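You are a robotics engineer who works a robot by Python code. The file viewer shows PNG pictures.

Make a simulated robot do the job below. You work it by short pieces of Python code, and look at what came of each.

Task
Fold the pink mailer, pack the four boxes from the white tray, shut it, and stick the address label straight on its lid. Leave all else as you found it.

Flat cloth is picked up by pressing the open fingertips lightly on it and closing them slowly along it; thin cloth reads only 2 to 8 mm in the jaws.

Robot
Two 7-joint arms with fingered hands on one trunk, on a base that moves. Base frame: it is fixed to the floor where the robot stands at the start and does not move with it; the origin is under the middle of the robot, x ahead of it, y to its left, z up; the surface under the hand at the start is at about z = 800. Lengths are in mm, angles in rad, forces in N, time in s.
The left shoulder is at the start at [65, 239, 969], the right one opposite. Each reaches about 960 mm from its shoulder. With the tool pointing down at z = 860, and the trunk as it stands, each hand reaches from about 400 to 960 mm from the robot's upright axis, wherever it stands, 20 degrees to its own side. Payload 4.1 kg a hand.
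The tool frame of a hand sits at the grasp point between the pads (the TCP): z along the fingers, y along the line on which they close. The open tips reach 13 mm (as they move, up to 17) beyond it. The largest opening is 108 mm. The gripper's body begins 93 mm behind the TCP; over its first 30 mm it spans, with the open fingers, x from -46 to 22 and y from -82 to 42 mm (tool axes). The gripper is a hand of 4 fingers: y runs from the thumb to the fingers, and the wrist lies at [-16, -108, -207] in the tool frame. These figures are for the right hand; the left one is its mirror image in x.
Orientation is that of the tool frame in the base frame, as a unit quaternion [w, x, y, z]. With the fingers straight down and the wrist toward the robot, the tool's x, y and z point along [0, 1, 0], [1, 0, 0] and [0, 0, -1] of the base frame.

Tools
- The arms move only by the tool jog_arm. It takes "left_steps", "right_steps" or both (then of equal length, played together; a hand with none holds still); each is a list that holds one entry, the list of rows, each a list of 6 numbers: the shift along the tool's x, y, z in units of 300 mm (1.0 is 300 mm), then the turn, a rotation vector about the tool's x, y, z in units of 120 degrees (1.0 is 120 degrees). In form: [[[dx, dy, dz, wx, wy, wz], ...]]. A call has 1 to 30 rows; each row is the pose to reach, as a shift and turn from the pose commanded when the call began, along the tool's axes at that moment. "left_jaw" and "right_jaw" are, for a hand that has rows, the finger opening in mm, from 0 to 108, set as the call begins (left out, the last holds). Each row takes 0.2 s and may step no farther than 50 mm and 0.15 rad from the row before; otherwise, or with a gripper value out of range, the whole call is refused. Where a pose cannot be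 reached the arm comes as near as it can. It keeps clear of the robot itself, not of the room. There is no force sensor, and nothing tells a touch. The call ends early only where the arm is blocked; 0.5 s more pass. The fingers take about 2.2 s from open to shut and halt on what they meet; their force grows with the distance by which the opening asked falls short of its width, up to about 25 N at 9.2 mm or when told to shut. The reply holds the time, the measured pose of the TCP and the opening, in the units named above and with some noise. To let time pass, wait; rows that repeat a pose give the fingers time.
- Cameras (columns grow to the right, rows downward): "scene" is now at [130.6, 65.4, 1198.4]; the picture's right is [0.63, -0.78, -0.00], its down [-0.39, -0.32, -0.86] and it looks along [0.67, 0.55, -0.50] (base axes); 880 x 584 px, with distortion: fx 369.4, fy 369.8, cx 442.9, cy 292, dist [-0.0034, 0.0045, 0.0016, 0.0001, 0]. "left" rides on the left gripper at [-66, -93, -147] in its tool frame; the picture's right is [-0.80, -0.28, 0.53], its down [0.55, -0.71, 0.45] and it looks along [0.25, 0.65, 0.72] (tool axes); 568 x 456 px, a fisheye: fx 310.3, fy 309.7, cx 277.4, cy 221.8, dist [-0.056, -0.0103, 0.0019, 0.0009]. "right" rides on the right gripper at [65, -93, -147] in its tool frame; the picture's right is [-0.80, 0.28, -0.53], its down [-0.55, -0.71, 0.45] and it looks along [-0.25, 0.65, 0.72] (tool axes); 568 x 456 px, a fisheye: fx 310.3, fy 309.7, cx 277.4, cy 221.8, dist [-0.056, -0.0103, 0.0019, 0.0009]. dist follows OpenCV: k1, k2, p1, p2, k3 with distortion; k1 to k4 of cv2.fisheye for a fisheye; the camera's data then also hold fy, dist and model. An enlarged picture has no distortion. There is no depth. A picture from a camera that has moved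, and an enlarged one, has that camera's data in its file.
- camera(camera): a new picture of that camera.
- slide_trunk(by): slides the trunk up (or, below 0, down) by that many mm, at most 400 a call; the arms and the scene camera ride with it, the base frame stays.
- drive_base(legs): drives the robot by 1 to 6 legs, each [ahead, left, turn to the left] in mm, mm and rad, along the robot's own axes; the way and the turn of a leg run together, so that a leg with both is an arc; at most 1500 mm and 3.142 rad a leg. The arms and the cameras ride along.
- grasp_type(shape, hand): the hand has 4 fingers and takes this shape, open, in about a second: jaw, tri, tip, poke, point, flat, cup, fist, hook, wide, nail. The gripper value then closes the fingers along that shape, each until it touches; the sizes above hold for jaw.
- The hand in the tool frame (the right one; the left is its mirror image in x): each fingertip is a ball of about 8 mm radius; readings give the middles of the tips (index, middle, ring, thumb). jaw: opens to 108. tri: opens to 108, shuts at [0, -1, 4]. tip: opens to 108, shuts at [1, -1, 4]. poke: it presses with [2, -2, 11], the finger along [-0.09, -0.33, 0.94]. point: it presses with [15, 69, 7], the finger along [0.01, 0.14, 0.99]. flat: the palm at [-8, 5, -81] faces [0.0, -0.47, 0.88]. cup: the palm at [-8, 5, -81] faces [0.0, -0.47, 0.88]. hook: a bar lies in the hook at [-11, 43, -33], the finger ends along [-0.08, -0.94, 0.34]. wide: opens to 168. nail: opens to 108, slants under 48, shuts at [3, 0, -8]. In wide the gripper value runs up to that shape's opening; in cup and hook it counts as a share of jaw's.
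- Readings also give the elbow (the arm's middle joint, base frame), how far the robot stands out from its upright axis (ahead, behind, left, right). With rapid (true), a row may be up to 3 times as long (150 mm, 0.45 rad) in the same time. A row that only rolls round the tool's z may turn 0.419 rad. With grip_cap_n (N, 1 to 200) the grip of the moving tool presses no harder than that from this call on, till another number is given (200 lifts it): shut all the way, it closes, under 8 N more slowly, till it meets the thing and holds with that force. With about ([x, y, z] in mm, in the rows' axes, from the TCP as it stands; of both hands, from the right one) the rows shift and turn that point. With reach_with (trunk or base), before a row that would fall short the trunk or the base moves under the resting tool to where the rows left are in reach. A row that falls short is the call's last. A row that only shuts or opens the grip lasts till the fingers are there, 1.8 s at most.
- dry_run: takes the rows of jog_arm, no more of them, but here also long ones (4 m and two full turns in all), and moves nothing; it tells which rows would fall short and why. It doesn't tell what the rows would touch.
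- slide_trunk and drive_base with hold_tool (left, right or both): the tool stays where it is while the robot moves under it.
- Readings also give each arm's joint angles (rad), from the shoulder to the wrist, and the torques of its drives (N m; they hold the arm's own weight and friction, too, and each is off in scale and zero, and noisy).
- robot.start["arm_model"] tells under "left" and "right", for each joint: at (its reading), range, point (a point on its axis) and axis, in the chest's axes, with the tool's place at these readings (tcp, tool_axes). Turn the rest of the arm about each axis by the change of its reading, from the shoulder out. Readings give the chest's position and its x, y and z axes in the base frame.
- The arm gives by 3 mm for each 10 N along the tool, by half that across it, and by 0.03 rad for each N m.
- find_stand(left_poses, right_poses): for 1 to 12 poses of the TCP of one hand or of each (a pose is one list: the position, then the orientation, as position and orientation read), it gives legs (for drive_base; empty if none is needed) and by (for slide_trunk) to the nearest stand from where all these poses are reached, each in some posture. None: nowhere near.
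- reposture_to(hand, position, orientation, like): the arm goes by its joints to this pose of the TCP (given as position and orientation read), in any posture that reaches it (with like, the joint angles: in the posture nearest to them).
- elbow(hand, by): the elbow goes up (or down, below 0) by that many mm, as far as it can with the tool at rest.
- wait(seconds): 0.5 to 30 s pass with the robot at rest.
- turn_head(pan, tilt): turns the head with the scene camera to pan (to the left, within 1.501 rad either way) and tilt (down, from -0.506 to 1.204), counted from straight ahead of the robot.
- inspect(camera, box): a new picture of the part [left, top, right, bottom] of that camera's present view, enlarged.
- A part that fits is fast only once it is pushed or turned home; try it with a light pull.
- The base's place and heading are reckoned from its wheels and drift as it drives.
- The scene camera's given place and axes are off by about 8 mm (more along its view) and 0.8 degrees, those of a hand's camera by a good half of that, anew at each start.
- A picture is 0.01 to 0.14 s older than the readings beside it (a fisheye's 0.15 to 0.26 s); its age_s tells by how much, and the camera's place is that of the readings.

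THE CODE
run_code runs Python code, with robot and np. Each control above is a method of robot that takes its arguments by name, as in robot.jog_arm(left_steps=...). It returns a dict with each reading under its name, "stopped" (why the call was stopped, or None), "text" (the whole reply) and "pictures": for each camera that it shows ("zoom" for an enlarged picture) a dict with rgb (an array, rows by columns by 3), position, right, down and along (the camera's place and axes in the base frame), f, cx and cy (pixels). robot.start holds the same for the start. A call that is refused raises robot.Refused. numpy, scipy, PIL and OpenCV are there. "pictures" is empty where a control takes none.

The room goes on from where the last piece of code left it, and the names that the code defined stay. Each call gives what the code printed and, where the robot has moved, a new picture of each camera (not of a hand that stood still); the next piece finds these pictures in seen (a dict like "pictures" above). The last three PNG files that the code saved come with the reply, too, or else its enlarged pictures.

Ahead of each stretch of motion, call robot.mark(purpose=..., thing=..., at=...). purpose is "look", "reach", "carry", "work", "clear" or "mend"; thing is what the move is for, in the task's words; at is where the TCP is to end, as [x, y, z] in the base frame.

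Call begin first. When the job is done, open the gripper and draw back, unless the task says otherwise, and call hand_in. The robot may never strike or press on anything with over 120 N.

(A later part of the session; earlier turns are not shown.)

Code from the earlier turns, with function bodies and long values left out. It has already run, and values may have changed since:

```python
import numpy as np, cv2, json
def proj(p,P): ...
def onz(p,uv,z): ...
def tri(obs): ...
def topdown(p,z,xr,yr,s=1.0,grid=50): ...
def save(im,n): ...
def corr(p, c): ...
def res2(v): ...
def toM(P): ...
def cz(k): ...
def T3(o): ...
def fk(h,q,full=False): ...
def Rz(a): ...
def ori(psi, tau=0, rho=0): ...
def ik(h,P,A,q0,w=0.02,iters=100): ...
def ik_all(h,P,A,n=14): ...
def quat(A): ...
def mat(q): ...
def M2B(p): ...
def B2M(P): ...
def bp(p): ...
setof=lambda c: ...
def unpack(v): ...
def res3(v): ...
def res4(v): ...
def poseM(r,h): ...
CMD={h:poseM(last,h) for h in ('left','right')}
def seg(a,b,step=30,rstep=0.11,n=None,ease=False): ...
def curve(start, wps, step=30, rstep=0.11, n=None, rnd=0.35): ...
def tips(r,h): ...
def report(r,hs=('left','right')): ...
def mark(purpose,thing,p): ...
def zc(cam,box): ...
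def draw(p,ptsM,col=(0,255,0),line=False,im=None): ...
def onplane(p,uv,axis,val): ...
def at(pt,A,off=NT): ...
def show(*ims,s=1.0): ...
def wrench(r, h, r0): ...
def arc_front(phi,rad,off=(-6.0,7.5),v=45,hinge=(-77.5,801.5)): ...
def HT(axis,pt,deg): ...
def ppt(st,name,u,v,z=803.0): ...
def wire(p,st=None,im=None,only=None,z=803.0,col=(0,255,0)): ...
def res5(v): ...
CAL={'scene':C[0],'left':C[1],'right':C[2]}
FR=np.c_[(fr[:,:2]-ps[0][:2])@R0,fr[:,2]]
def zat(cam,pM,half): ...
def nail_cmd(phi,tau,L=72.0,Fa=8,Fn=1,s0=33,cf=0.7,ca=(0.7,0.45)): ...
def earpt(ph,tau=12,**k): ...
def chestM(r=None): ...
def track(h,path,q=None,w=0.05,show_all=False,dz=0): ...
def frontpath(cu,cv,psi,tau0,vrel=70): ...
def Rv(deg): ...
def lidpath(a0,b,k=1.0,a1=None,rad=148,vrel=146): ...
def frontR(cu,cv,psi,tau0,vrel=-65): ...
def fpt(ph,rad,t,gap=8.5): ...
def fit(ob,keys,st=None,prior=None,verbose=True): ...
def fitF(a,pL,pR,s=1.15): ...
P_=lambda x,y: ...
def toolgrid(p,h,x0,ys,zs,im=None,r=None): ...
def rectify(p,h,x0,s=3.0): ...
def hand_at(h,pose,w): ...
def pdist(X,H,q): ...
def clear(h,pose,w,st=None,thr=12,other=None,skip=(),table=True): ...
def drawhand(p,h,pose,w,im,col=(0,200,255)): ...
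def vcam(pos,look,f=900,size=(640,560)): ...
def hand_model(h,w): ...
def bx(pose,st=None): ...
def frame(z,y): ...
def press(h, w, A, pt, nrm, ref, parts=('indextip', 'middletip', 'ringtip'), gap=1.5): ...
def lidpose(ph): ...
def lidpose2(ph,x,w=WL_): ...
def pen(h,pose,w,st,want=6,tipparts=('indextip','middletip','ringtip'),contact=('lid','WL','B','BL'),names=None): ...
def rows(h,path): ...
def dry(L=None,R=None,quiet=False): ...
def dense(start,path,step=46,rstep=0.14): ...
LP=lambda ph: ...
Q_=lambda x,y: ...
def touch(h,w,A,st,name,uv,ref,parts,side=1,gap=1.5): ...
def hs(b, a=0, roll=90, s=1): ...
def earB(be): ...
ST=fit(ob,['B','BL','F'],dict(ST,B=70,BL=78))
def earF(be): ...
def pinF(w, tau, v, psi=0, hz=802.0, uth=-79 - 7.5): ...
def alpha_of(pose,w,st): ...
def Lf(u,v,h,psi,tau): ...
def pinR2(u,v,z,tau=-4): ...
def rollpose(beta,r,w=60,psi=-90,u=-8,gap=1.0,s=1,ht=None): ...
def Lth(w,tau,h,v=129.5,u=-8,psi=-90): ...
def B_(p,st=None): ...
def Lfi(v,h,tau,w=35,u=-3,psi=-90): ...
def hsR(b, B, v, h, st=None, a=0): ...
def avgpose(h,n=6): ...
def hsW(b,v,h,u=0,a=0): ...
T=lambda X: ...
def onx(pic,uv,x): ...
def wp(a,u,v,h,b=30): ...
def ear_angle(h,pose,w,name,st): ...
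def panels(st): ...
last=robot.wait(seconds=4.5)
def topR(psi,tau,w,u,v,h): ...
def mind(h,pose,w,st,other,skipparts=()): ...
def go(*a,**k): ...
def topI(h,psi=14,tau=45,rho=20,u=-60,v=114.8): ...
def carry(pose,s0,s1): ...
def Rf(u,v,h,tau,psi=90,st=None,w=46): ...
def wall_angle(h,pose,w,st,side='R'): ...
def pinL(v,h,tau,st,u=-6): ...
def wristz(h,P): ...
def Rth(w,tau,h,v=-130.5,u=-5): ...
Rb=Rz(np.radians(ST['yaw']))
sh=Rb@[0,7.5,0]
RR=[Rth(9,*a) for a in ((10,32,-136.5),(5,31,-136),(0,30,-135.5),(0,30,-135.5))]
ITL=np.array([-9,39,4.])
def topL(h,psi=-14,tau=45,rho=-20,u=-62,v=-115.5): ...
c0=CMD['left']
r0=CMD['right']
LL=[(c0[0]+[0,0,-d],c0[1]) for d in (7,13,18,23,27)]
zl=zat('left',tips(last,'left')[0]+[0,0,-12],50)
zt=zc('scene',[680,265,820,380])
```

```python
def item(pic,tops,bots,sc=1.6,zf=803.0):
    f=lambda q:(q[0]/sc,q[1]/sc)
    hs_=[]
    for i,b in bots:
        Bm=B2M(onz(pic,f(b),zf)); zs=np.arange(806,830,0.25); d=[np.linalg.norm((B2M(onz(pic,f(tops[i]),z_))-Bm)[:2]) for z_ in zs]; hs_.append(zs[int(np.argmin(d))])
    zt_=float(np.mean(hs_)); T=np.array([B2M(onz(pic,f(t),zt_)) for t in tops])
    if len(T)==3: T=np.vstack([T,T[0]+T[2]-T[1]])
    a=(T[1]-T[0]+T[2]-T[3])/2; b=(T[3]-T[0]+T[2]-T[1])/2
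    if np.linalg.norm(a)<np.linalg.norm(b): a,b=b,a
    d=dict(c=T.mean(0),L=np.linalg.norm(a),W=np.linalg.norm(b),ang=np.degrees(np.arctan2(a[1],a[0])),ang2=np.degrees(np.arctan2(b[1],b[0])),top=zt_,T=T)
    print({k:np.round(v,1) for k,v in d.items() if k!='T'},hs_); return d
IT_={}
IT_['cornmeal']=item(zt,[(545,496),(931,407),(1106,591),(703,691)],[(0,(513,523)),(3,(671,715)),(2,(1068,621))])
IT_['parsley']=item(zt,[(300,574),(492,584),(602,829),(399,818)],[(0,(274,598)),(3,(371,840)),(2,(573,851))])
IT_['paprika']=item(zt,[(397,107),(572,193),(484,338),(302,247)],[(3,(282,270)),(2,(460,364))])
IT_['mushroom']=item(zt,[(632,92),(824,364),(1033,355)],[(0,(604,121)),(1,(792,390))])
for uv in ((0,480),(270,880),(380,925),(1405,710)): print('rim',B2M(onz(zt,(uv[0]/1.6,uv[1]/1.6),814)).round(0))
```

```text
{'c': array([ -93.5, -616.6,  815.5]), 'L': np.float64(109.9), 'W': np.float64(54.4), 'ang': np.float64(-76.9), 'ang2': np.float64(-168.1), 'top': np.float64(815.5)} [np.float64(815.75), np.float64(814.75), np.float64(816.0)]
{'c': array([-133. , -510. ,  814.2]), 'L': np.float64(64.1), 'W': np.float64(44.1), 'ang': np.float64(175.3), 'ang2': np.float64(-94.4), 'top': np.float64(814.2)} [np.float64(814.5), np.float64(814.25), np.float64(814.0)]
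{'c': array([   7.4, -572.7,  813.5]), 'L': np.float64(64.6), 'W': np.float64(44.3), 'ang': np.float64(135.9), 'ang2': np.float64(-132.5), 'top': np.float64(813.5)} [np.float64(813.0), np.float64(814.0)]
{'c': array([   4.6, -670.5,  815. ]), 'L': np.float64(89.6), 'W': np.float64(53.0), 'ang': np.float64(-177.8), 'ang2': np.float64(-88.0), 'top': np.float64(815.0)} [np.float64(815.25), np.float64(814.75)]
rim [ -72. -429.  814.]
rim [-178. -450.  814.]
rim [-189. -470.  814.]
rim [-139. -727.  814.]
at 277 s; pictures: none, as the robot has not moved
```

```python
GP={'cornmeal':(12.5,68),'mushroom':(-88,67),'parsley':(-94.5,58),'paprika':(46.7,58)}
def grasp(n,z=815.0):
    ps,w=GP[n]; A=ori(ps); c=IT_[n]['c']; return at([c[0],c[1],z],A,np.array([-4.,0,0]))
up=lambda P,d:(P[0]+[0,0,d],P[1])
def place(u,v,z): return bx(at([u,v,z],ori(0),np.array([-4.,0,0])))
PL={'cornmeal':place(-6,38,816),'mushroom':place(-6,38,829),'parsley':place(-6,-60,816),'paprika':place(-6,-60,828)}
cur=CMD['right']; q=np.array(last['right_joint angles']); first=True
for n in GP:
    G=grasp(n); Pp=PL[n]
    a=curve(cur,[up(cur,115),up(G,75),G],step=45,rstep=0.14); print(n,len(a)); q=track('right',a,q,show_all=first)
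    b=curve(G,[up(G,90),up(Pp,125),Pp],step=45,rstep=0.14); q=track('right',b,q,show_all=first); cur=Pp; first=False
    print(len(b),clear('right',Pp,GP[n][1],ST))
```

```text
cornmeal 19
    [-14. -92. 859.] e 0.0 m 1.07 [ 1.07  0.81 -1.35  1.37 -1.14  0.91  1.93] [-198. -442. 1142.]
    [-14. -92. 887.] e 0.0 m 1.04 [ 1.12  0.84 -1.36  1.41 -1.11  0.92  1.96] [-195. -447. 1163.]
    [-14. -93. 919.] e 0.0 m 1.01 [ 1.18  0.88 -1.38  1.45 -1.08  0.93  2.  ] [-193. -452. 1186.]
    [ -17. -113.  944.] e 0.0 m 0.95 [ 1.21  0.96 -1.39  1.52 -1.06  0.91  2.05] [-204. -473. 1208.]
    [ -23. -150.  943.] e 0.0 m 0.9 [ 1.19  1.06 -1.4   1.59 -1.06  0.85  2.1 ] [-228. -503. 1218.]
    [ -29. -189.  938.] e 0.0 m 0.87 [ 1.15  1.16 -1.41  1.64 -1.06  0.78  2.14] [-256. -530. 1226.]
    [ -35. -230.  934.] e 0.0 m 0.83 [ 1.11  1.26 -1.42  1.68 -1.05  0.72  2.17] [-285. -554. 1234.]
    [ -42. -273.  929.] e 0.0 m 0.8 [ 1.06  1.35 -1.42  1.71 -1.04  0.66  2.19] [-316. -574. 1242.]
    [ -48. -315.  924.] e 0.0 m 0.79 [ 1.    1.43 -1.41  1.73 -1.02  0.6   2.2 ] [-346. -589. 1251.]
    [ -55. -358.  919.] e 0.0 m 0.79 [ 0.94  1.51 -1.4   1.73 -0.98  0.55  2.2 ] [-375. -601. 1259.]
    [ -62. -401.  914.] e 0.0 m 0.79 [ 0.87  1.58 -1.39  1.72 -0.92  0.49  2.18] [-400. -609. 1266.]
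    [ -68. -443.  909.] e 0.0 m 0.81 [ 0.8   1.63 -1.38  1.7  -0.84  0.44  2.15] [-421. -614. 1273.]
    [ -75. -484.  905.] e 0.0 m 0.84 [ 0.73  1.67 -1.36  1.68 -0.75  0.39  2.12] [-438. -618. 1279.]
    [ -81. -523.  900.] e 0.0 m 0.86 [ 0.66  1.71 -1.34  1.65 -0.65  0.35  2.07] [-452. -620. 1284.]
    [ -86. -561.  896.] e 0.0 m 0.84 [ 0.59  1.73 -1.33  1.61 -0.54  0.32  2.02] [-461. -621. 1287.]
    [ -92. -595.  891.] e 0.0 m 0.83 [ 0.54  1.74 -1.31  1.58 -0.44  0.29  1.98] [-468. -621. 1287.]
    [ -94. -613.  867.] e 0.0 m 0.86 [ 0.49  1.7  -1.31  1.54 -0.33  0.25  1.89] [-466. -623. 1273.]
    [ -94. -613.  839.] e 0.0 m 0.92 [ 0.45  1.65 -1.3   1.52 -0.25  0.21  1.79] [-461. -623. 1252.]
    [ -94. -613.  815.] e 0.0 m 0.96 [ 0.42  1.6  -1.29  1.49 -0.19  0.19  1.7 ] [-457. -623. 1233.]
max err 0.0 min margin 0.79 end q [ 0.42  1.6  -1.29  1.49 -0.19  0.19  1.7 ] elbow [-457. -623. 1233.]
    [ -94. -613.  839.] e 0.0 m 0.91 [ 0.49  1.66 -1.36  1.53 -0.18  0.2   1.72] [-459. -623. 1255.]
    [ -94. -613.  866.] e 0.0 m 0.86 [ 0.57  1.71 -1.42  1.57 -0.22  0.22  1.78] [-462. -622. 1278.]
    [ -94. -607.  895.] e 0.0 m 0.8 [ 0.67  1.76 -1.48  1.6  -0.32  0.24  1.91] [-467. -620. 1299.]
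    [ -91. -578.  907.] e 0.0 m 0.79 [ 0.79  1.78 -1.57  1.66 -0.52  0.22  2.14] [-465. -618. 1309.]
    [ -87. -543.  909.] e 0.0 m 0.55 [ 0.97  1.77 -1.71  1.7  -0.81  0.19  2.45] [-455. -615. 1315.]
    [ -83. -506.  911.] e 0.0 m 0.1 [ 1.17  1.74 -1.84  1.75 -1.2   0.21  2.9 ] [-439. -611. 1322.]
    [ -79. -467.  913.] e 121.6 m 0.0 [ 1.15  1.71 -1.7   1.81 -1.61  0.31  3.  ] [-426. -609. 1318.]
    [ -75. -427.  915.] e 195.7 m 0.0 [ 0.66  1.63 -1.01  1.88 -1.86  0.56  3.  ] [-430. -617. 1270.]
    [ -71. -385.  917.] e 49.9 m 0.0 [ 0.11  0.78  0.21  1.97 -2.27  1.46  3.  ] [-456. -517.  975.]
    [ -67. -342.  919.] e 0.0 m 0.01 [ 0.19  0.46  0.35  2.06 -2.51  1.7   3.  ] [-422. -420.  910.]
    [ -62. -299.  921.] e 0.0 m 0.0 [ 0.23  0.35  0.32  2.12 -2.63  1.77  3.  ] [-404. -377.  896.]
    [ -58. -256.  924.] e 0.5 m 0.0 [ 0.27  0.24  0.27  2.16 -2.76  1.82  3.  ] [-389. -335.  888.]
    [ -53. -212.  926.] e 10.0 m 0.0 [ 0.3   0.14  0.21  2.18 -2.86  1.85  3.  ] [-378. -296.  884.]
    [ -49. -169.  928.] e 63.6 m 0.0 [ 0.33  0.09  0.11  2.19 -2.86  1.86  3.  ] [-369. -273.  885.]
    [ -44. -126.  931.] e 114.7 m 0.0 [ 0.35  0.04  0.03  2.18 -2.86  1.86  3.  ] [-361. -250.  888.]
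    [-40. -85. 933.] e 162.4 m 0.0 [ 0.38 -0.   -0.06  2.16 -2.86  1.86  3.  ] [-354. -228.  891.]
    [-36. -44. 935.] e 206.1 m 0.0 [ 0.4  -0.05 -0.13  2.14 -2.86  1.84  3.  ] [-348. -207.  896.]
    [-32.  -5. 937.] e 245.4 m 0.0 [ 0.43 -0.1  -0.19  2.1  -2.86  1.83  3.  ] [-343. -187.  901.]
    [-28.  32. 939.] e 280.5 m 0.0 [ 0.46 -0.14 -0.24  2.06 -2.86  1.81  3.  ] [-338. -168.  907.]
    [-25.  64. 928.] e 310.3 m 0.0 [ 0.45 -0.18 -0.29  2.01 -2.86  1.75  3.  ] [-344. -151.  908.]
    [-24.  73. 897.] e 321.2 m 0.0 [ 0.38 -0.21 -0.3   1.98 -2.86  1.66  3.  ] [-367. -145.  899.]
    [-24.  73. 867.] e 322.9 m 0.0 [ 0.32 -0.22 -0.29  1.95 -2.86  1.58  3.  ] [-387. -142.  892.]
    [-24.  73. 840.] e 323.4 m 0.0 [ 0.27 -0.24 -0.29  1.92 -2.86  1.51  3.  ] [-405. -138.  887.]
    [-24.  73. 816.] e 323.1 m 0.0 [ 0.23 -0.25 -0.27  1.89 -2.86  1.44  3.  ] [-418. -134.  884.]
max err 323.4 min margin 0.0 end q [ 0.23 -0.25 -0.27  1.89 -2.86  1.44  3.  ] elbow [-418. -134.  884.]
24 {'base': 'indextip 2', 'table': 'indextip 5'}
mushroom 25
max err 593.9 min margin 0.0 end q [ 0.81 -0.06  1.46  1.96 -2.86  1.23  3.  ] elbow [-241. -215.  971.]
max err 609.2 min margin 0.0 end q [ 0.25 -0.25 -0.28  1.91 -2.86  1.48  3.  ] elbow [-411. -136.  885.]
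25 {}
parsley 21
max err 601.1 min margin 0.0 end q [ 1.75  0.04  2.57  1.89 -2.65  0.02  1.34] elbow [-132. -148. 1277.]
max err 405.1 min margin 0.0 end q [ 2.15 -0.4   2.57  1.91 -0.58 -0.71 -1.46] elbow [-240.   31. 1338.]
20 {'base': 'indextip 2', 'table': 'indextip 5'}
paprika 19
max err 405.1 min margin 0.0 end q [ 1.04  0.37  1.59  0.95 -0.37 -1.77 -1.87] elbow [-180. -353. 1081.]
max err 404.9 min margin 0.0 end q [ 2.18 -0.4   2.57  1.93 -0.61 -0.72 -1.44] elbow [-245.   34. 1347.]
20 {}
at 277 s; pictures: none, as the robot has not moved
```

```python
print(np.array(robot.start['arm_model']['right']['range']))
```

```text
[[-1.15192  2.96706]
 [-0.40143  2.56563]
 [-2.56563  2.56563]
 [ 0.03491  2.51327]
 [-2.86234  2.86234]
 [-2.00713  2.00713]
 [-3.00197  3.00197]]
at 277 s; pictures: none, as the robot has not moved
```

```python
cur=CMD['right']
G=grasp('cornmeal'); G2=grasp('mushroom'); G3=grasp('parsley')
seq=[up(cur,115),up(G,75),G,up(G,90),up(PL['cornmeal'],125),PL['cornmeal'],up(PL['cornmeal'],125),up(G2,75),G2,up(G2,90),up(PL['mushroom'],115),PL['mushroom']]
print(robot.dry_run(right_steps=[rows('right',seq)])['text'])
c,Rc=chestM()
def ikM(h,P,q0,w=0.05): return ik(h,Rc.T@(P[0]-c),Rc.T@P[1],q0,w=w,iters=60)
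for nm,P in (('corn',up(G,75)),('mush',up(G2,75)),('pap',up(grasp('paprika'),75)),('box',PL['cornmeal'])):
    q,e,m,el=ikM('right',P,[0.3,0.9,-0.9,1.5,0,-0.8,1.2]); print(nm,q.round(2),round(e,1),round(m,2),(c+Rc@el).round(0))
```

```text
every row is in reach
right fingertips at the last pose, as now bent (base frame): [[494.0, 564.0, 823.0], [504.0, 548.0, 825.0], [513.0, 534.0, 829.0], [480.0, 548.0, 826.0]]
corn [ 0.52  1.77 -1.16  1.85  1.56 -0.25  0.07] 0.0 0.66 [-473. -620. 1300.]
mush [ 0.5   1.03 -0.46  1.38  0.49 -1.66  1.72] 0.0 0.35 [-351. -550. 1077.]
pap [ 1.16  1.44 -1.97  1.15 -0.08  0.75  1.37] 0.0 0.6 [-341. -587. 1265.]
box [ 0.7   0.2  -1.14  1.71  0.11 -1.54  1.24] 0.0 0.47 [-259. -261.  954.]
at 277 s; pictures: scene
```

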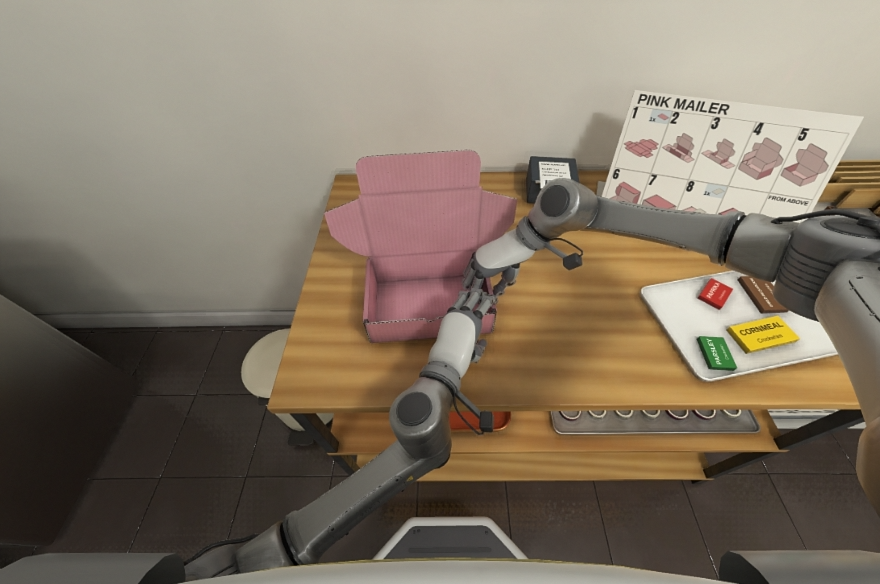

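```python
ST.update(sR=90,iR=90)
def hsL(b,u,v,h,a=0):
    A=Rz(np.radians(a))@frame([0,-np.cos(np.radians(b)),-np.sin(np.radians(b))],[1,0,0]); return bx((np.array([u,v,801.5+h]),A))
c0=CMD['left']; r0=CMD['right']
Lw=hsL(25,55,250,255)
LL=curve(c0,[(c0[0]+[-6,4,70],c0[1]),bx((np.array([-75,120,801.5+175]),seg(c0,Lw,n=2)[0][1])),Lw],step=42,rstep=0.13)
G=grasp('cornmeal')
RR=[r0,r0]+curve(r0,[up(r0,112),up(G,95),up(G,28)],step=46,rstep=0.14)
n=max(len(LL),len(RR)); print(len(LL),len(RR))
for i in range(n):
    a=LL[min(i,len(LL)-1)]; b=RR[min(i,len(RR)-1)]; wr=min(68,15+10*(i+1))
    x,y=clear('left',a,62,ST,thr=8,other=(b,wr)),clear('right',b,wr,ST,thr=5)
    if x or y: print(i,x,y)
if dry(LL,RR):
    mark('reach','cornmeal box',G[0])
    go(LL,RR,rj=68,lj=40,grip_cap_n=200)
    z=zat('scene',np.array([-10,30,840.]),60); zr=corr(robot.camera(camera='right')['pictures']['right'],CAL['right'])
    im=zr['rgb'].copy()
    for nm,d in IT_.items():
        uv=proj(zr,np.array([M2B(t) for t in d['T']])); cv2.polylines(im,[np.round(uv).astype(np.int32)],True,(0,255,0),1)
    show(wire(z),im)
```

```text
14 20
0 {'HAND': 'ringtip-index 7'} {'iR': 'indextip 1'}
1 {'HAND': 'ringtip-index 11'} {}
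2 {'HAND': 'middletip-index 18'} {}
every row is in reach
time: 282.3 | left joints allow a turn about the tool's z of: [6.283, -2.967] | right joints allow a turn about the tool's z of: [0.175, -5.76] | stopped: None
  left pos [  13.3  285.  1056.3] err [ 0.4 -1.7 -0.2] [ 0.3 -0.   0.2] w 39.8 q [ 0.64  1.55 -1.02  2.1   1.13  0.03  1.54] tq [17.4, 16.78, 15.09, 0.78, -0.96, 1.16, 0.07]
     tips tool [[-8.9, 27.1, 4.0], [10.3, 27.9, 3.8], [27.9, 28.2, 1.2], [1.9, -28.3, 3.1]] idx [  41.   280.8 1062.7] thumb [ -14.6  279.7 1053.2]
  right pos [ -93.3 -613.5  840.5] err [ 1.1 -0.8 -2.5] [-0.3 -0.2  0. ] w 68.9 q [ 0.29  1.63 -1.09  1.48 -0.45  0.26  1.94] tq [8.92, 30.71, 9.16, -1.62, 0.39, -0.47, 0.06]
     tips tool [[8.9, 42.2, 4.8], [-10.4, 41.9, 3.7], [-27.1, 42.6, -0.6], [-4.0, -41.8, 2.1]] idx [ -54.  -595.7  835.8] thumb [-133.2 -626.5  838.3]
at 282 s; pictures: scene, right, left, v110.png
```

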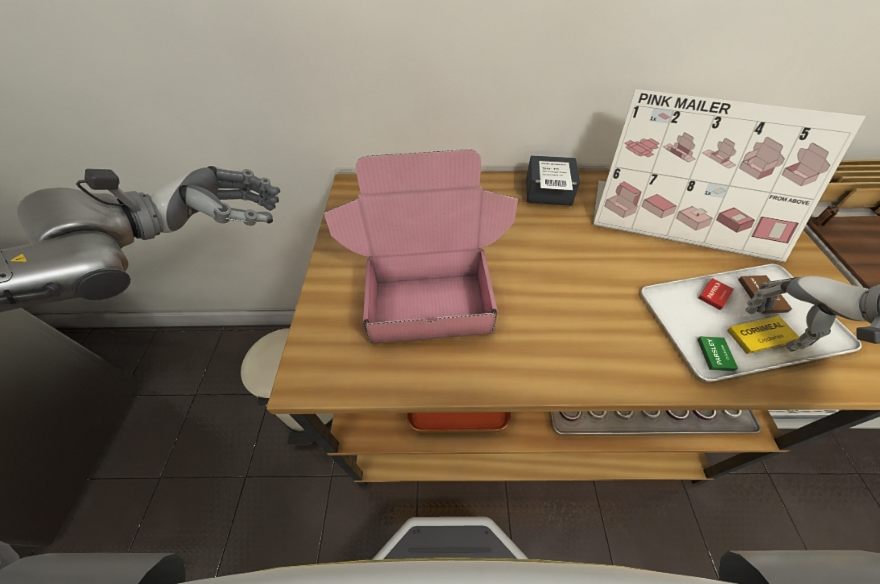

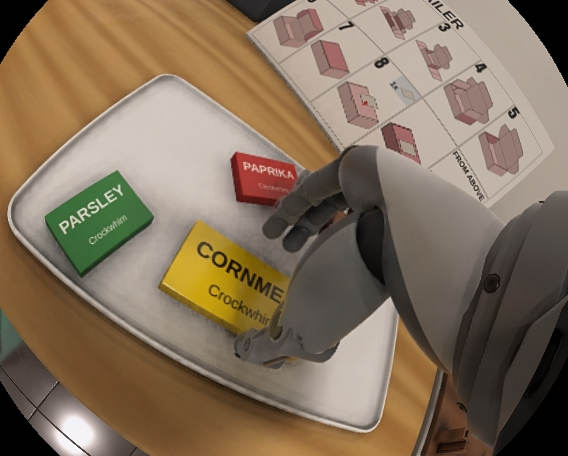

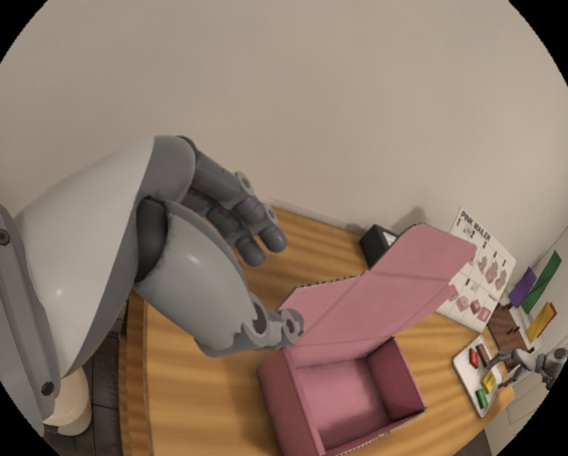

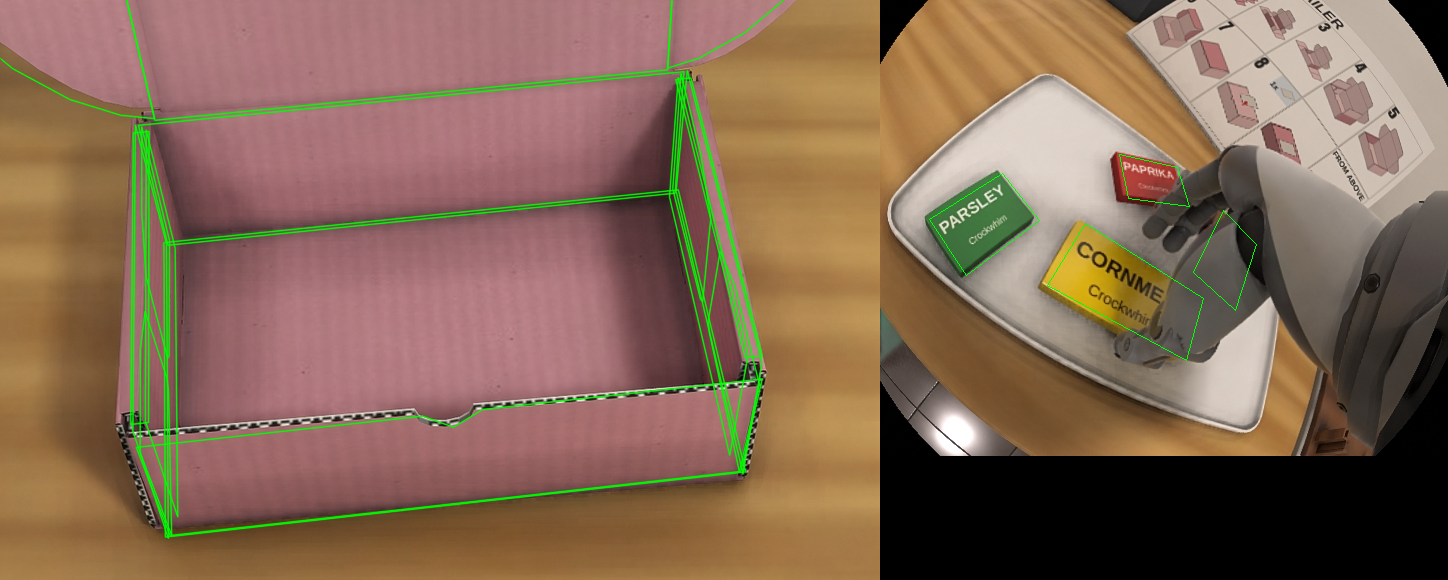

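```python
CMD['right']=(CMD['right'][0]+[1.1,-0.9,-2.5],CMD['right'][1]); CMD['left']=(CMD['left'][0]+[0,-1,-0.5],CMD['left'][1])
ob=[(z,'base',(-77.5,120.5,800),(150,526)),(z,'base',(-77.5,-120.5,800),(747,478)),(z,'F',(-154.3,117.8,801.5),(131,433)),(z,'F',(-154.3,-117.8,801.5),(755,381)),(z,'B',(154,-117.8,801.5),(690,70)),(z,'B',(154,117.8,801.5),(142,113)),(z,'oL',(-77.6,199.4,800),(117,426)),(z,'oR',(-77.6,-199.4,800),(766,372))]
s=fit(ob,['du','dv','yaw','F','B','oL','oR'],ST); ST.update(s)
zz=zc('right',[30,130,310,340]); im=zz['rgb'].copy()
for nm,d in IT_.items():
    uv=proj(zz,np.array([M2B(t) for t in d['T']])); cv2.polylines(im,[np.round(uv).astype(np.int32)],True,(0,255,0),1)
show(wire(z),im)
```

```text
{'du': -12.3, 'dv': 32.3, 'yaw': 4.8, 'F': 87.7, 'B': 86.1, 'oL': 89.8, 'oR': 89.5} rms mm 1.31
at 282 s; pictures: v111.png
```

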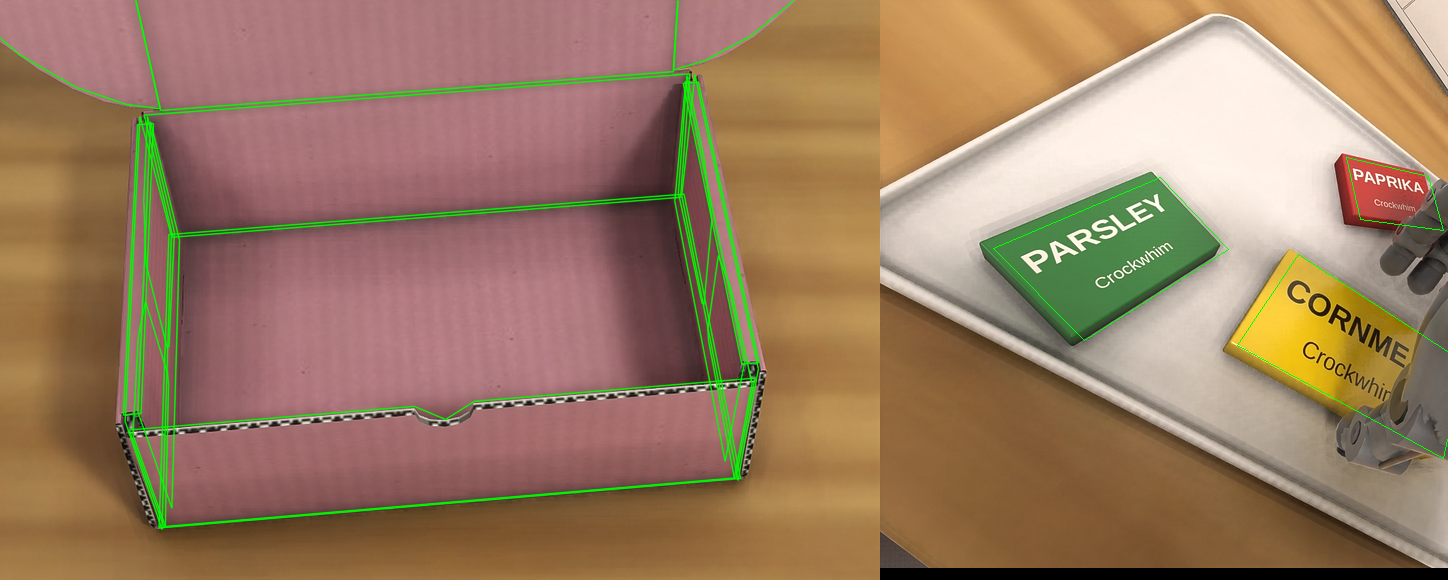

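```python
dl=[]; 
for nm,i,uv,uvs in (('parsley',0,(271,172),(300,574)),('parsley',1,(339,243),(492,584)),('parsley',2,(192,337),(602,829)),('parsley',3,(100,242),(399,818)),('cornmeal',0,(406,250),(545,496)),('cornmeal',3,(344,341),(703,691)),('paprika',3,(462,154),(302,247)),('paprika',2,(470,213),(484,338))):
    X=B2M(onz(zz,uv,IT_[nm]['top'])); T3,res=tri([(zz,uv),(zt,(uvs[0]/1.6,uvs[1]/1.6))]); dl.append(X-IT_[nm]['T'][i]); print(nm,i,dl[-1].round(1),'tri z',B2M(T3)[2].round(1),np.round(res,1))
dm=np.mean(dl,0); print(dm)
for nm in IT_: IT_[nm]['c']=IT_[nm]['c']+0.8*dm; IT_[nm]['T']=IT_[nm]['T']+0.8*dm
G=grasp('cornmeal',815.0)
go(R=seg(CMD['right'],G,n=3,ease=True)); print(tips(last,'right').round(1))
```

```text
parsley 0 [-1.4  3.7  0. ] tri z 817.2 [0.6 0.6]
parsley 1 [-0.9  4.5  0. ] tri z 818.4 [0.3 0.3]
parsley 2 [-1.5  3.3  0. ] tri z 817.3 [0.3 0.3]
parsley 3 [-1.2  3.7  0. ] tri z 817.2 [0.2 0.2]
cornmeal 0 [-3.5  5.3  0. ] tri z 820.0 [1.5 1.5]
cornmeal 3 [-2.4  5.   0. ] tri z 820.8 [0.7 0.7]
paprika 3 [-0.7  2.9  0. ] tri z 815.8 [0.6 0.6]
paprika 2 [-2.2  6.3  0. ] tri z 818.7 [1.4 1.4]
[-1.72365512  4.33203903  0.        ]
time: 283.1 | right joints allow a turn about the tool's z of: [0.175, -6.283] | stopped: None
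  right pos [ -95.4 -608.9  817. ] err [0.3 0.4 2. ] [-0.2 -0.5  0.1] w 68.9 q [ 0.27  1.58 -1.07  1.46 -0.44  0.24  1.91] tq [7.63, 30.43, 8.43, -0.83, 0.38, -0.18, -0.01]
     tips tool [[8.9, 42.2, 4.8], [-9.0, 41.9, 3.4], [-27.1, 42.6, -0.6], [-4.0, -41.8, 2.1]] idx [ -56.2 -591.   812.5] thumb [-135.3 -621.9  814.6]
[[ -56.2 -591.   812.5]
 [ -52.6 -608.5  813.9]
 [ -48.  -626.   818.1]
 [-135.3 -621.9  814.6]]
at 283 s; pictures: scene, right
```

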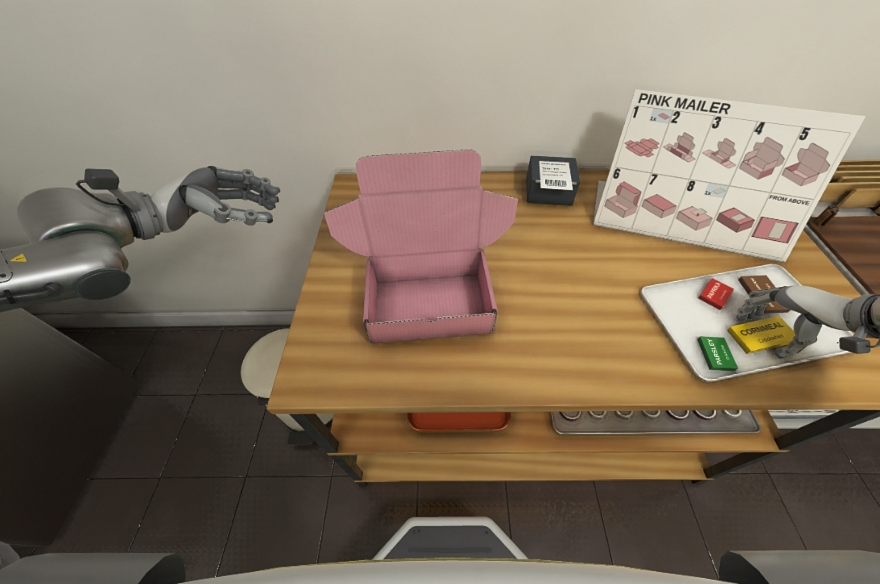

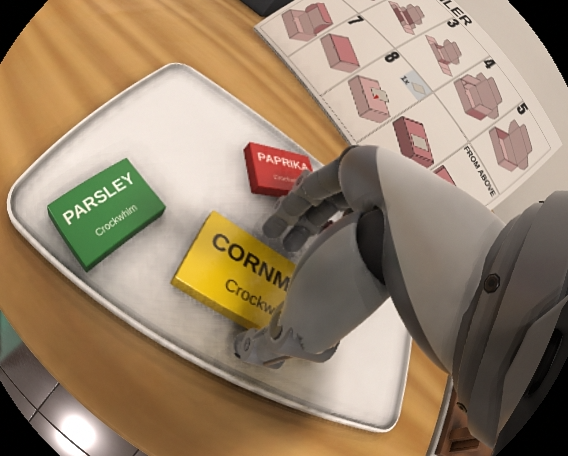

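```python
G=(G[0]+[0,0,0.8],G[1])
go(R=[G],rj=38,grip_cap_n=12); print(tips(last,'right').round(1))
Gm=poseM(last,'right')
mark('carry','cornmeal box',place(-6,38,816)[0])
go(R=seg(G,up(G,45),n=3,ease=True))
z=zat('scene',poseM(last,'right')[0],45); show(z['rgb'])
```

```text
time: 283.8 | right joints allow a turn about the tool's z of: [0.175, -6.283] | stopped: None
  right pos [ -95.9 -608.9  817.5] err [-0.1  0.4  1.7] [-0.2 -0.3  0. ] w 52.2 q [ 0.27  1.59 -1.08  1.46 -0.45  0.24  1.91] tq [7.77, 29.34, 8.95, -0.55, 0.34, -0.04, 0.06]
     tips tool [[9.6, 32.4, 3.8], [-9.4, 30.2, 5.0], [-27.3, 30.4, 0.0], [-4.1, -37.3, 2.5]] idx [ -66.3 -592.5  813.8] thumb [-131.4 -621.   814.9]
[[ -66.3 -592.5  813.8]
 [ -64.3 -611.5  812.7]
 [ -60.3 -628.9  817.8]
 [-131.4 -621.   814.9]]
time: 284.9 | right joints allow a turn about the tool's z of: [0.175, -5.76] | stopped: None
  right pos [ -96.1 -607.8  861.7] err [-0.3  1.4  0.9] [-0.2 -0.3  0. ] w 48.4 q [ 0.31  1.69 -1.1   1.54 -0.45  0.25  1.97] tq [7.77, 29.38, 10.62, -1.8, 0.58, -0.28, 0.04]
     tips tool [[7.8, 30.9, 5.5], [-8.7, 30.8, 4.0], [-27.6, 32.4, 0.3], [-2.6, -35.2, 3.3]] idx [ -67.6 -593.5  856.3] thumb [-129.8 -618.   858.3]
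at 285 s; pictures: scene, right, v112.png
```

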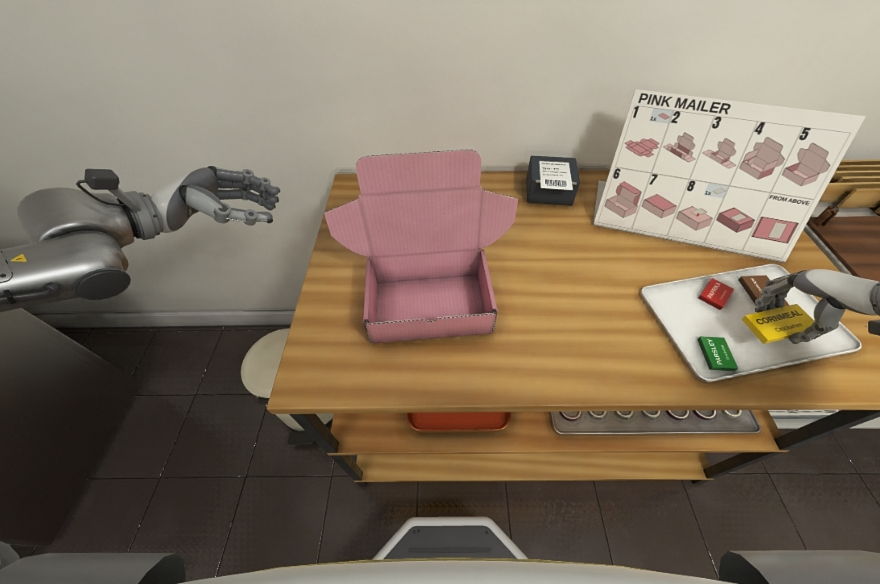

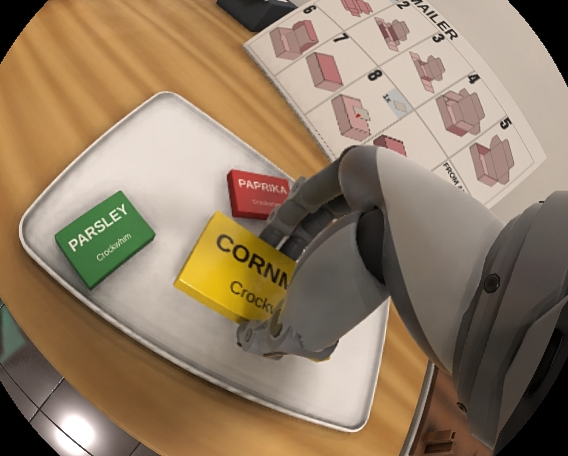

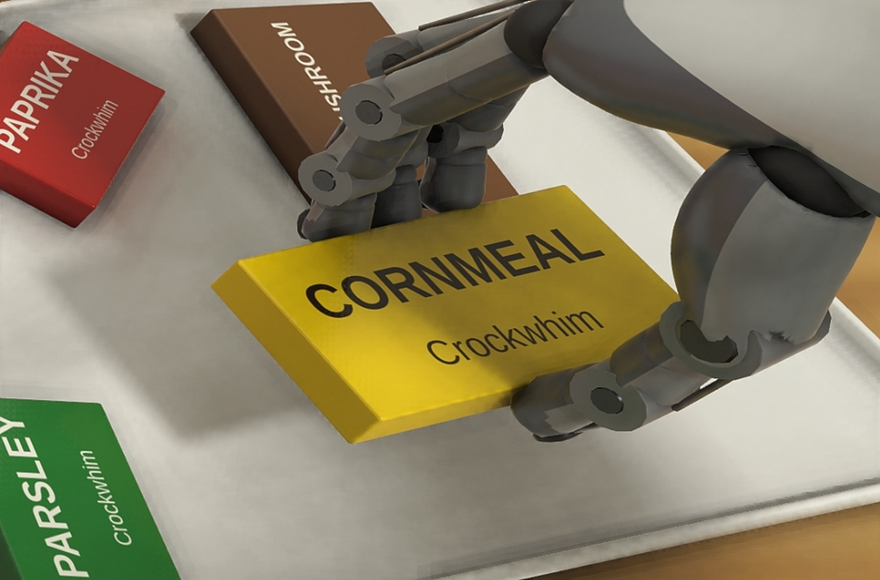

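```python
def pack(name,u,v,zrel,nxt=None,wopen=None):
    t=np.array(last['right_fingertips']); yc=(t[:2,1].mean()+t[3,1])/2
    Pp=bx(at([u,v,zrel],ori(0),np.array([-4.,yc,0]))); cur=CMD['right']
    hi=928; a=(np.r_[cur[0][:2],max(cur[0][2]+35,905)],cur[1]); b=(np.r_[Pp[0][:2],hi+12],Pp[1])
    mid=(np.r_[bx((np.array([u,-170,0.]),np.eye(3)))[0][:2],hi+8],seg(a,b,n=10)[7][1])
    RR=curve(cur,[a,mid,b,up(Pp,14)],step=46,rstep=0.14)+seg(up(Pp,14),Pp,n=2)
    for P in RR:
        x=clear('right',P,GP[name][1]-14,ST,thr=4,skip=('base',),table=False,other=(CMD['left'],40))
        it=B_(P[0]); 
        if x or (P[0][2]<900 and -190<it[1]<v-25): print('!!',it.round(0),x)
    assert dry(R=RR)
    mark('carry',name+' box',Pp[0]); go(R=RR); 
    mark('clear',name+' box',up(Pp,110)[0])
    go(R=[Pp],rj=wopen or GP[name][1]-2,quiet=True)
    if nxt:
        Gn=grasp(nxt,816.0); t_=up(Pp,hi-zrel); 
        RR=curve(Pp,[t_,(np.r_[mid[0][:2],hi],seg(t_,Gn,n=10)[2][1]),up(Gn,85),up(Gn,24)],step=46,rstep=0.14)
        assert dry(R=RR)
        go(R=RR[:3],quiet=True) if abs(GP[nxt][1]-(wopen or GP[name][1]-2))>=3 and False else None
        mark('reach',nxt+' box',Gn[0]); go(R=RR)
def lookR():
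    z=zat('scene',np.array([-10,30,840.]),60); zz=zc('right',[130,130,400,400]); im=zz['rgb'].copy()
    for nm,d in IT_.items():
        uv=proj(zz,np.array([M2B(t) for t in d['T']])); cv2.polylines(im,[np.round(uv).astype(np.int32)],True,(0,255,0),1)
    show(z['rgb'],im); return z,zz
pack('cornmeal',-6,38,816.3,'mushroom',wopen=67); IT_.pop('cornmeal')
z,zz=lookR()
```

```text
every row is in reach
time: 292.5 | right joints allow a turn about the tool's z of: [1.571, -3.142] | stopped: None
  right pos [-19.2  74.6 814.5] err [ 0.4  0.8 -1.8] [-0.3 -0.2 -0.2] w 47.6 q [ 1.16  0.38 -1.65  1.79  0.43 -1.38  1.82] tq [16.84, 4.73, 9.93, 4.31, -1.32, -0.25, 0.08]
     tips tool [[10.1, 30.3, 4.1], [-9.8, 31.1, 3.7], [-27.1, 30.8, 0.3], [-2.6, -35.2, 3.3]] idx [ 10.2  87.1 810.4] thumb [-54.1  69.2 811.1]
every row is in reach
time: 299.2 | right joints allow a turn about the tool's z of: [1.047, -1.396] | stopped: None
  right pos [   7.2 -665.3  844.3] err [-0.1  1.6  4.3] [-0.  -0.2 -0.3] w 67.1 q [ 0.85  1.3  -1.35  1.44  0.9  -1.3   2.13] tq [14.39, 22.76, 9.62, -0.49, -1.36, -0.43, 0.08]
     tips tool [[8.8, 41.7, 3.1], [-9.0, 41.5, 4.6], [-28.7, 41.6, 0.3], [-3.8, -42.1, 2.4]] idx [  17.2 -706.7  841.3] thumb [   2.1 -623.3  841.8]
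at 299 s; pictures: scene, right, v113.png
```

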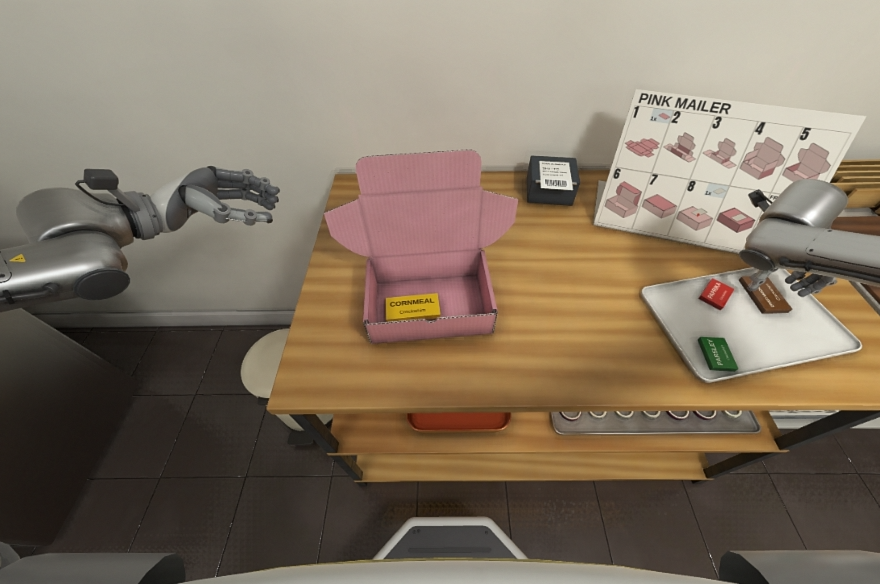

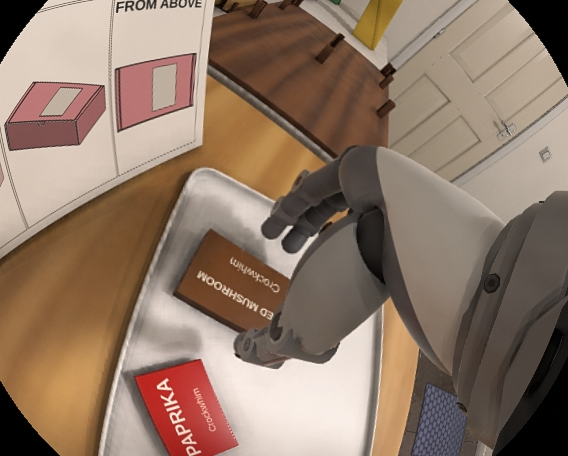

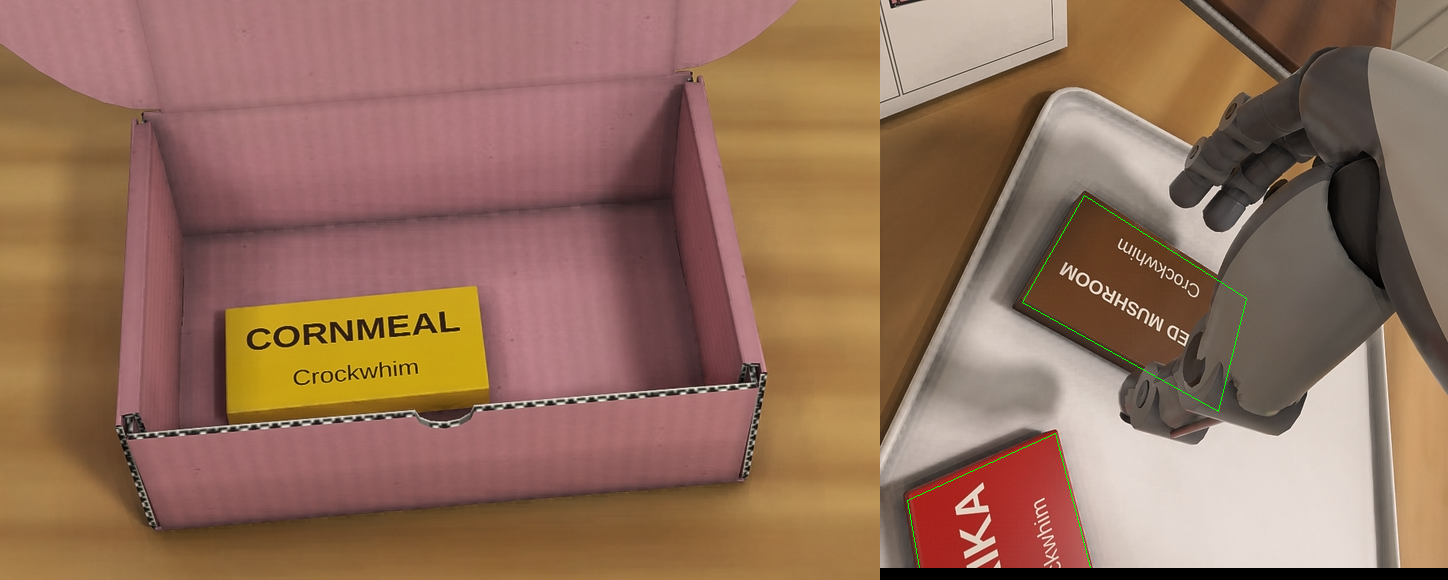

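```python
def grab(name,zt_=817.2):
    e=poseM(last,'right')[0]-CMD['right'][0]
    G=grasp(name,zt_); G=(G[0]-e*[0.7,0.7,0.85],G[1])
    go(R=seg(CMD['right'],G,n=3,ease=True),quiet=True); zc_=poseM(last,'right')[0][2]; print('z',zc_)
    if abs(zc_-zt_)>1.6: G=up(G,zt_-zc_)
    go(R=[G],rj=GP[name][1]-30,grip_cap_n=12)
    w=last['right_gripper_width']; assert abs(w-(GP[name][1]-15))<7, w
grab('mushroom')
pack('mushroom',-6,38,830.5,'parsley',wopen=62); IT_.pop('mushroom')
z,zz=lookR()
```

```text
z 817.2
time: 301.2 | right joints allow a turn about the tool's z of: [1.047, -1.396] | stopped: None
  right pos [   5.9 -666.6  816.8] err [-1.4  1.4  3.3] [-0.2 -0.2 -0. ] w 51.3 q [ 0.82  1.25 -1.35  1.39  0.87 -1.26  2.14] tq [14.3, 21.56, 9.12, -1.32, -1.08, -0.37, -0.02]
     tips tool [[9.1, 31.6, 3.3], [-9.8, 32.3, 4.2], [-28.2, 31.8, 1.5], [-2.8, -34.9, 2.7]] idx [  16.1 -697.9  813.6] thumb [   1.9 -631.8  814. ]
every row is in reach
time: 306.9 | right joints allow a turn about the tool's z of: [1.571, -5.061] | stopped: None
  right pos [-19.1  74.2 831.4] err [1.3 0.4 0.9] [-0.3 -0.2 -0.2] w 49.0 q [ 1.17  0.39 -1.62  1.82  0.45 -1.41  1.81] tq [16.87, 5.2, 10.58, 4.05, -1.53, -0.11, 0.03]
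     tips tool [[9.8, 31.1, 3.9], [-9.5, 32.1, 3.8], [-28.4, 31.9, -0.2], [-2.8, -34.9, 2.7]] idx [ 11.2  86.5 827.5] thumb [-53.6  68.7 828.6]
every row is in reach
time: 312.8 | right joints allow a turn about the tool's z of: [0.524, -6.283] | stopped: None
  right pos [-128.8 -508.   839.1] err [ 1.7 -1.2 -0.9] [-0.1 -0.3 -0.1] w 61.9 q [ 0.66  1.39 -1.25  2.14  0.82 -1.69  2.7 ] tq [10.81, 20.31, 8.97, 3.21, -1.25, -0.87, 0.12]
     tips tool [[8.1, 38.1, 3.8], [-10.1, 39.0, 4.6], [-28.1, 39.2, 0.4], [-4.6, -39.0, 3.6]] idx [-123.7 -546.7  835.4] thumb [-130.2 -468.8  835.4]
at 313 s; pictures: scene, right, v114.png
```

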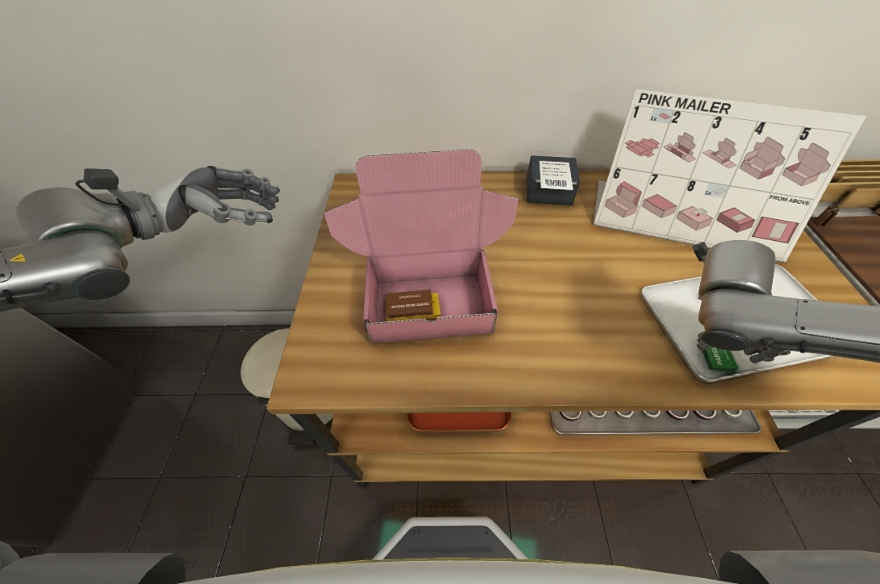

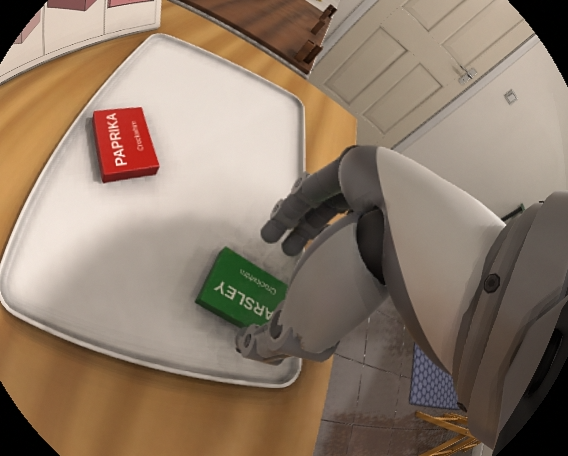

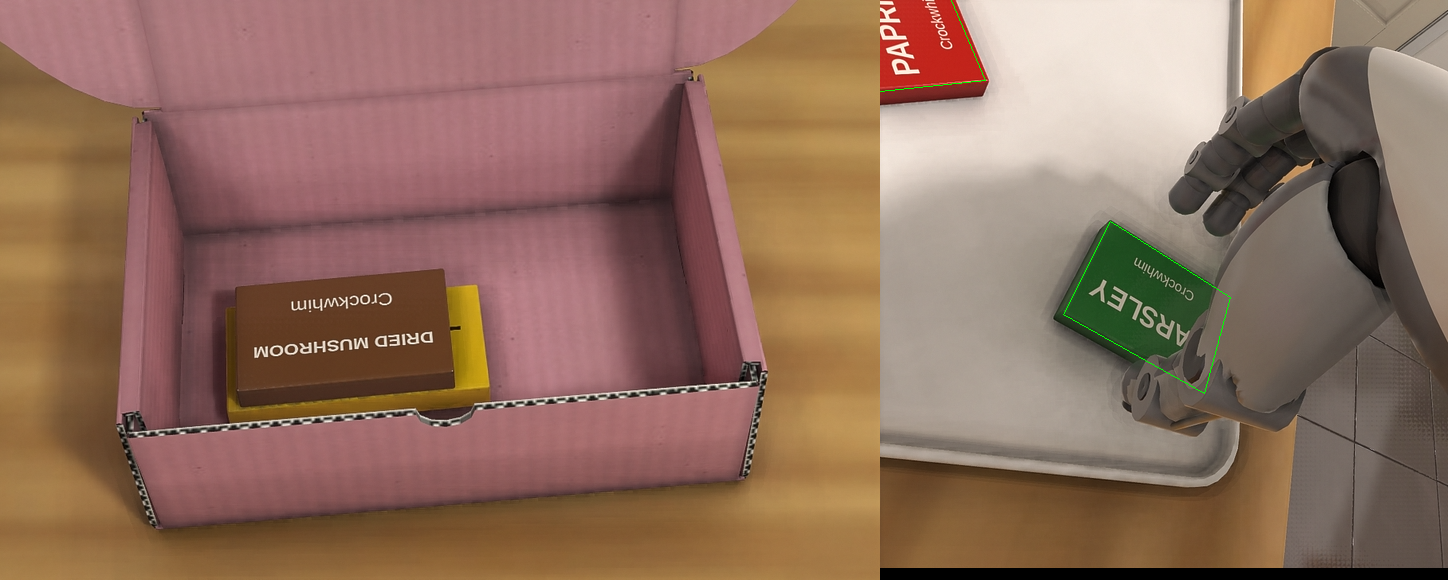

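```python
grab('parsley',816.8)
pack('parsley',-6,-56,815.6,'paprika',wopen=58); IT_.pop('parsley')
z,zz=lookR()
```

```text
z 818.0
time: 315.9 | right joints allow a turn about the tool's z of: [0.524, -6.283] | stopped: None
  right pos [-130.8 -505.5  818.9] err [0.8 0.4 1.3] [-0.3 -0.4 -0.2] w 39.6 q [ 0.63  1.36 -1.27  2.11  0.78 -1.67  2.71] tq [11.3, 18.35, 8.1, 3.67, -1.01, -0.63, -0.05]
     tips tool [[7.6, 27.0, 4.0], [-10.0, 26.2, 4.1], [-28.6, 27.2, -0.7], [-2.3, -28.9, 2.4]] idx [-125.4 -533.1  815.1] thumb [-130.7 -476.6  816.3]
every row is in reach
time: 320.8 | right joints allow a turn about the tool's z of: [1.571, -6.283] | stopped: None
  right pos [-12.3 -17.1 821.4] err [0.5 2.8 5.8] [-0.1 -0.3 -0.1] w 40.4 q [ 1.06  0.6  -1.58  1.94  0.36 -1.34  1.73] tq [11.76, 4.27, 4.28, 3.27, 0.4, 0.48, 0.01]
     tips tool [[7.4, 26.3, 3.3], [-9.9, 27.2, 3.3], [-27.9, 24.0, -1.1], [-2.3, -28.9, 2.4]] idx [ 13.3  -7.5 818.2] thumb [-40.9 -21.8 818.8]
every row is in reach
time: 327.4 | right joints allow a turn about the tool's z of: [0.349, -1.047] | stopped: None
  right pos [   2.3 -568.7  842. ] err [-0.8 -2.2  2. ] [-0.  -0.4 -0.1] w 58.4 q [ 0.94  1.41 -1.39  1.29  2.44 -0.72 -1.23] tq [14.43, 21.56, 9.31, -1.72, -0.23, 0.48, 0.09]
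     tips tool [[8.1, 36.5, 3.7], [-9.1, 36.2, 4.3], [-27.7, 38.5, 0.3], [-4.1, -38.3, 2.6]] idx [  21.5 -536.6  838.4] thumb [ -21.  -599.3  839.2]
at 327 s; pictures: scene, right, v115.png
```

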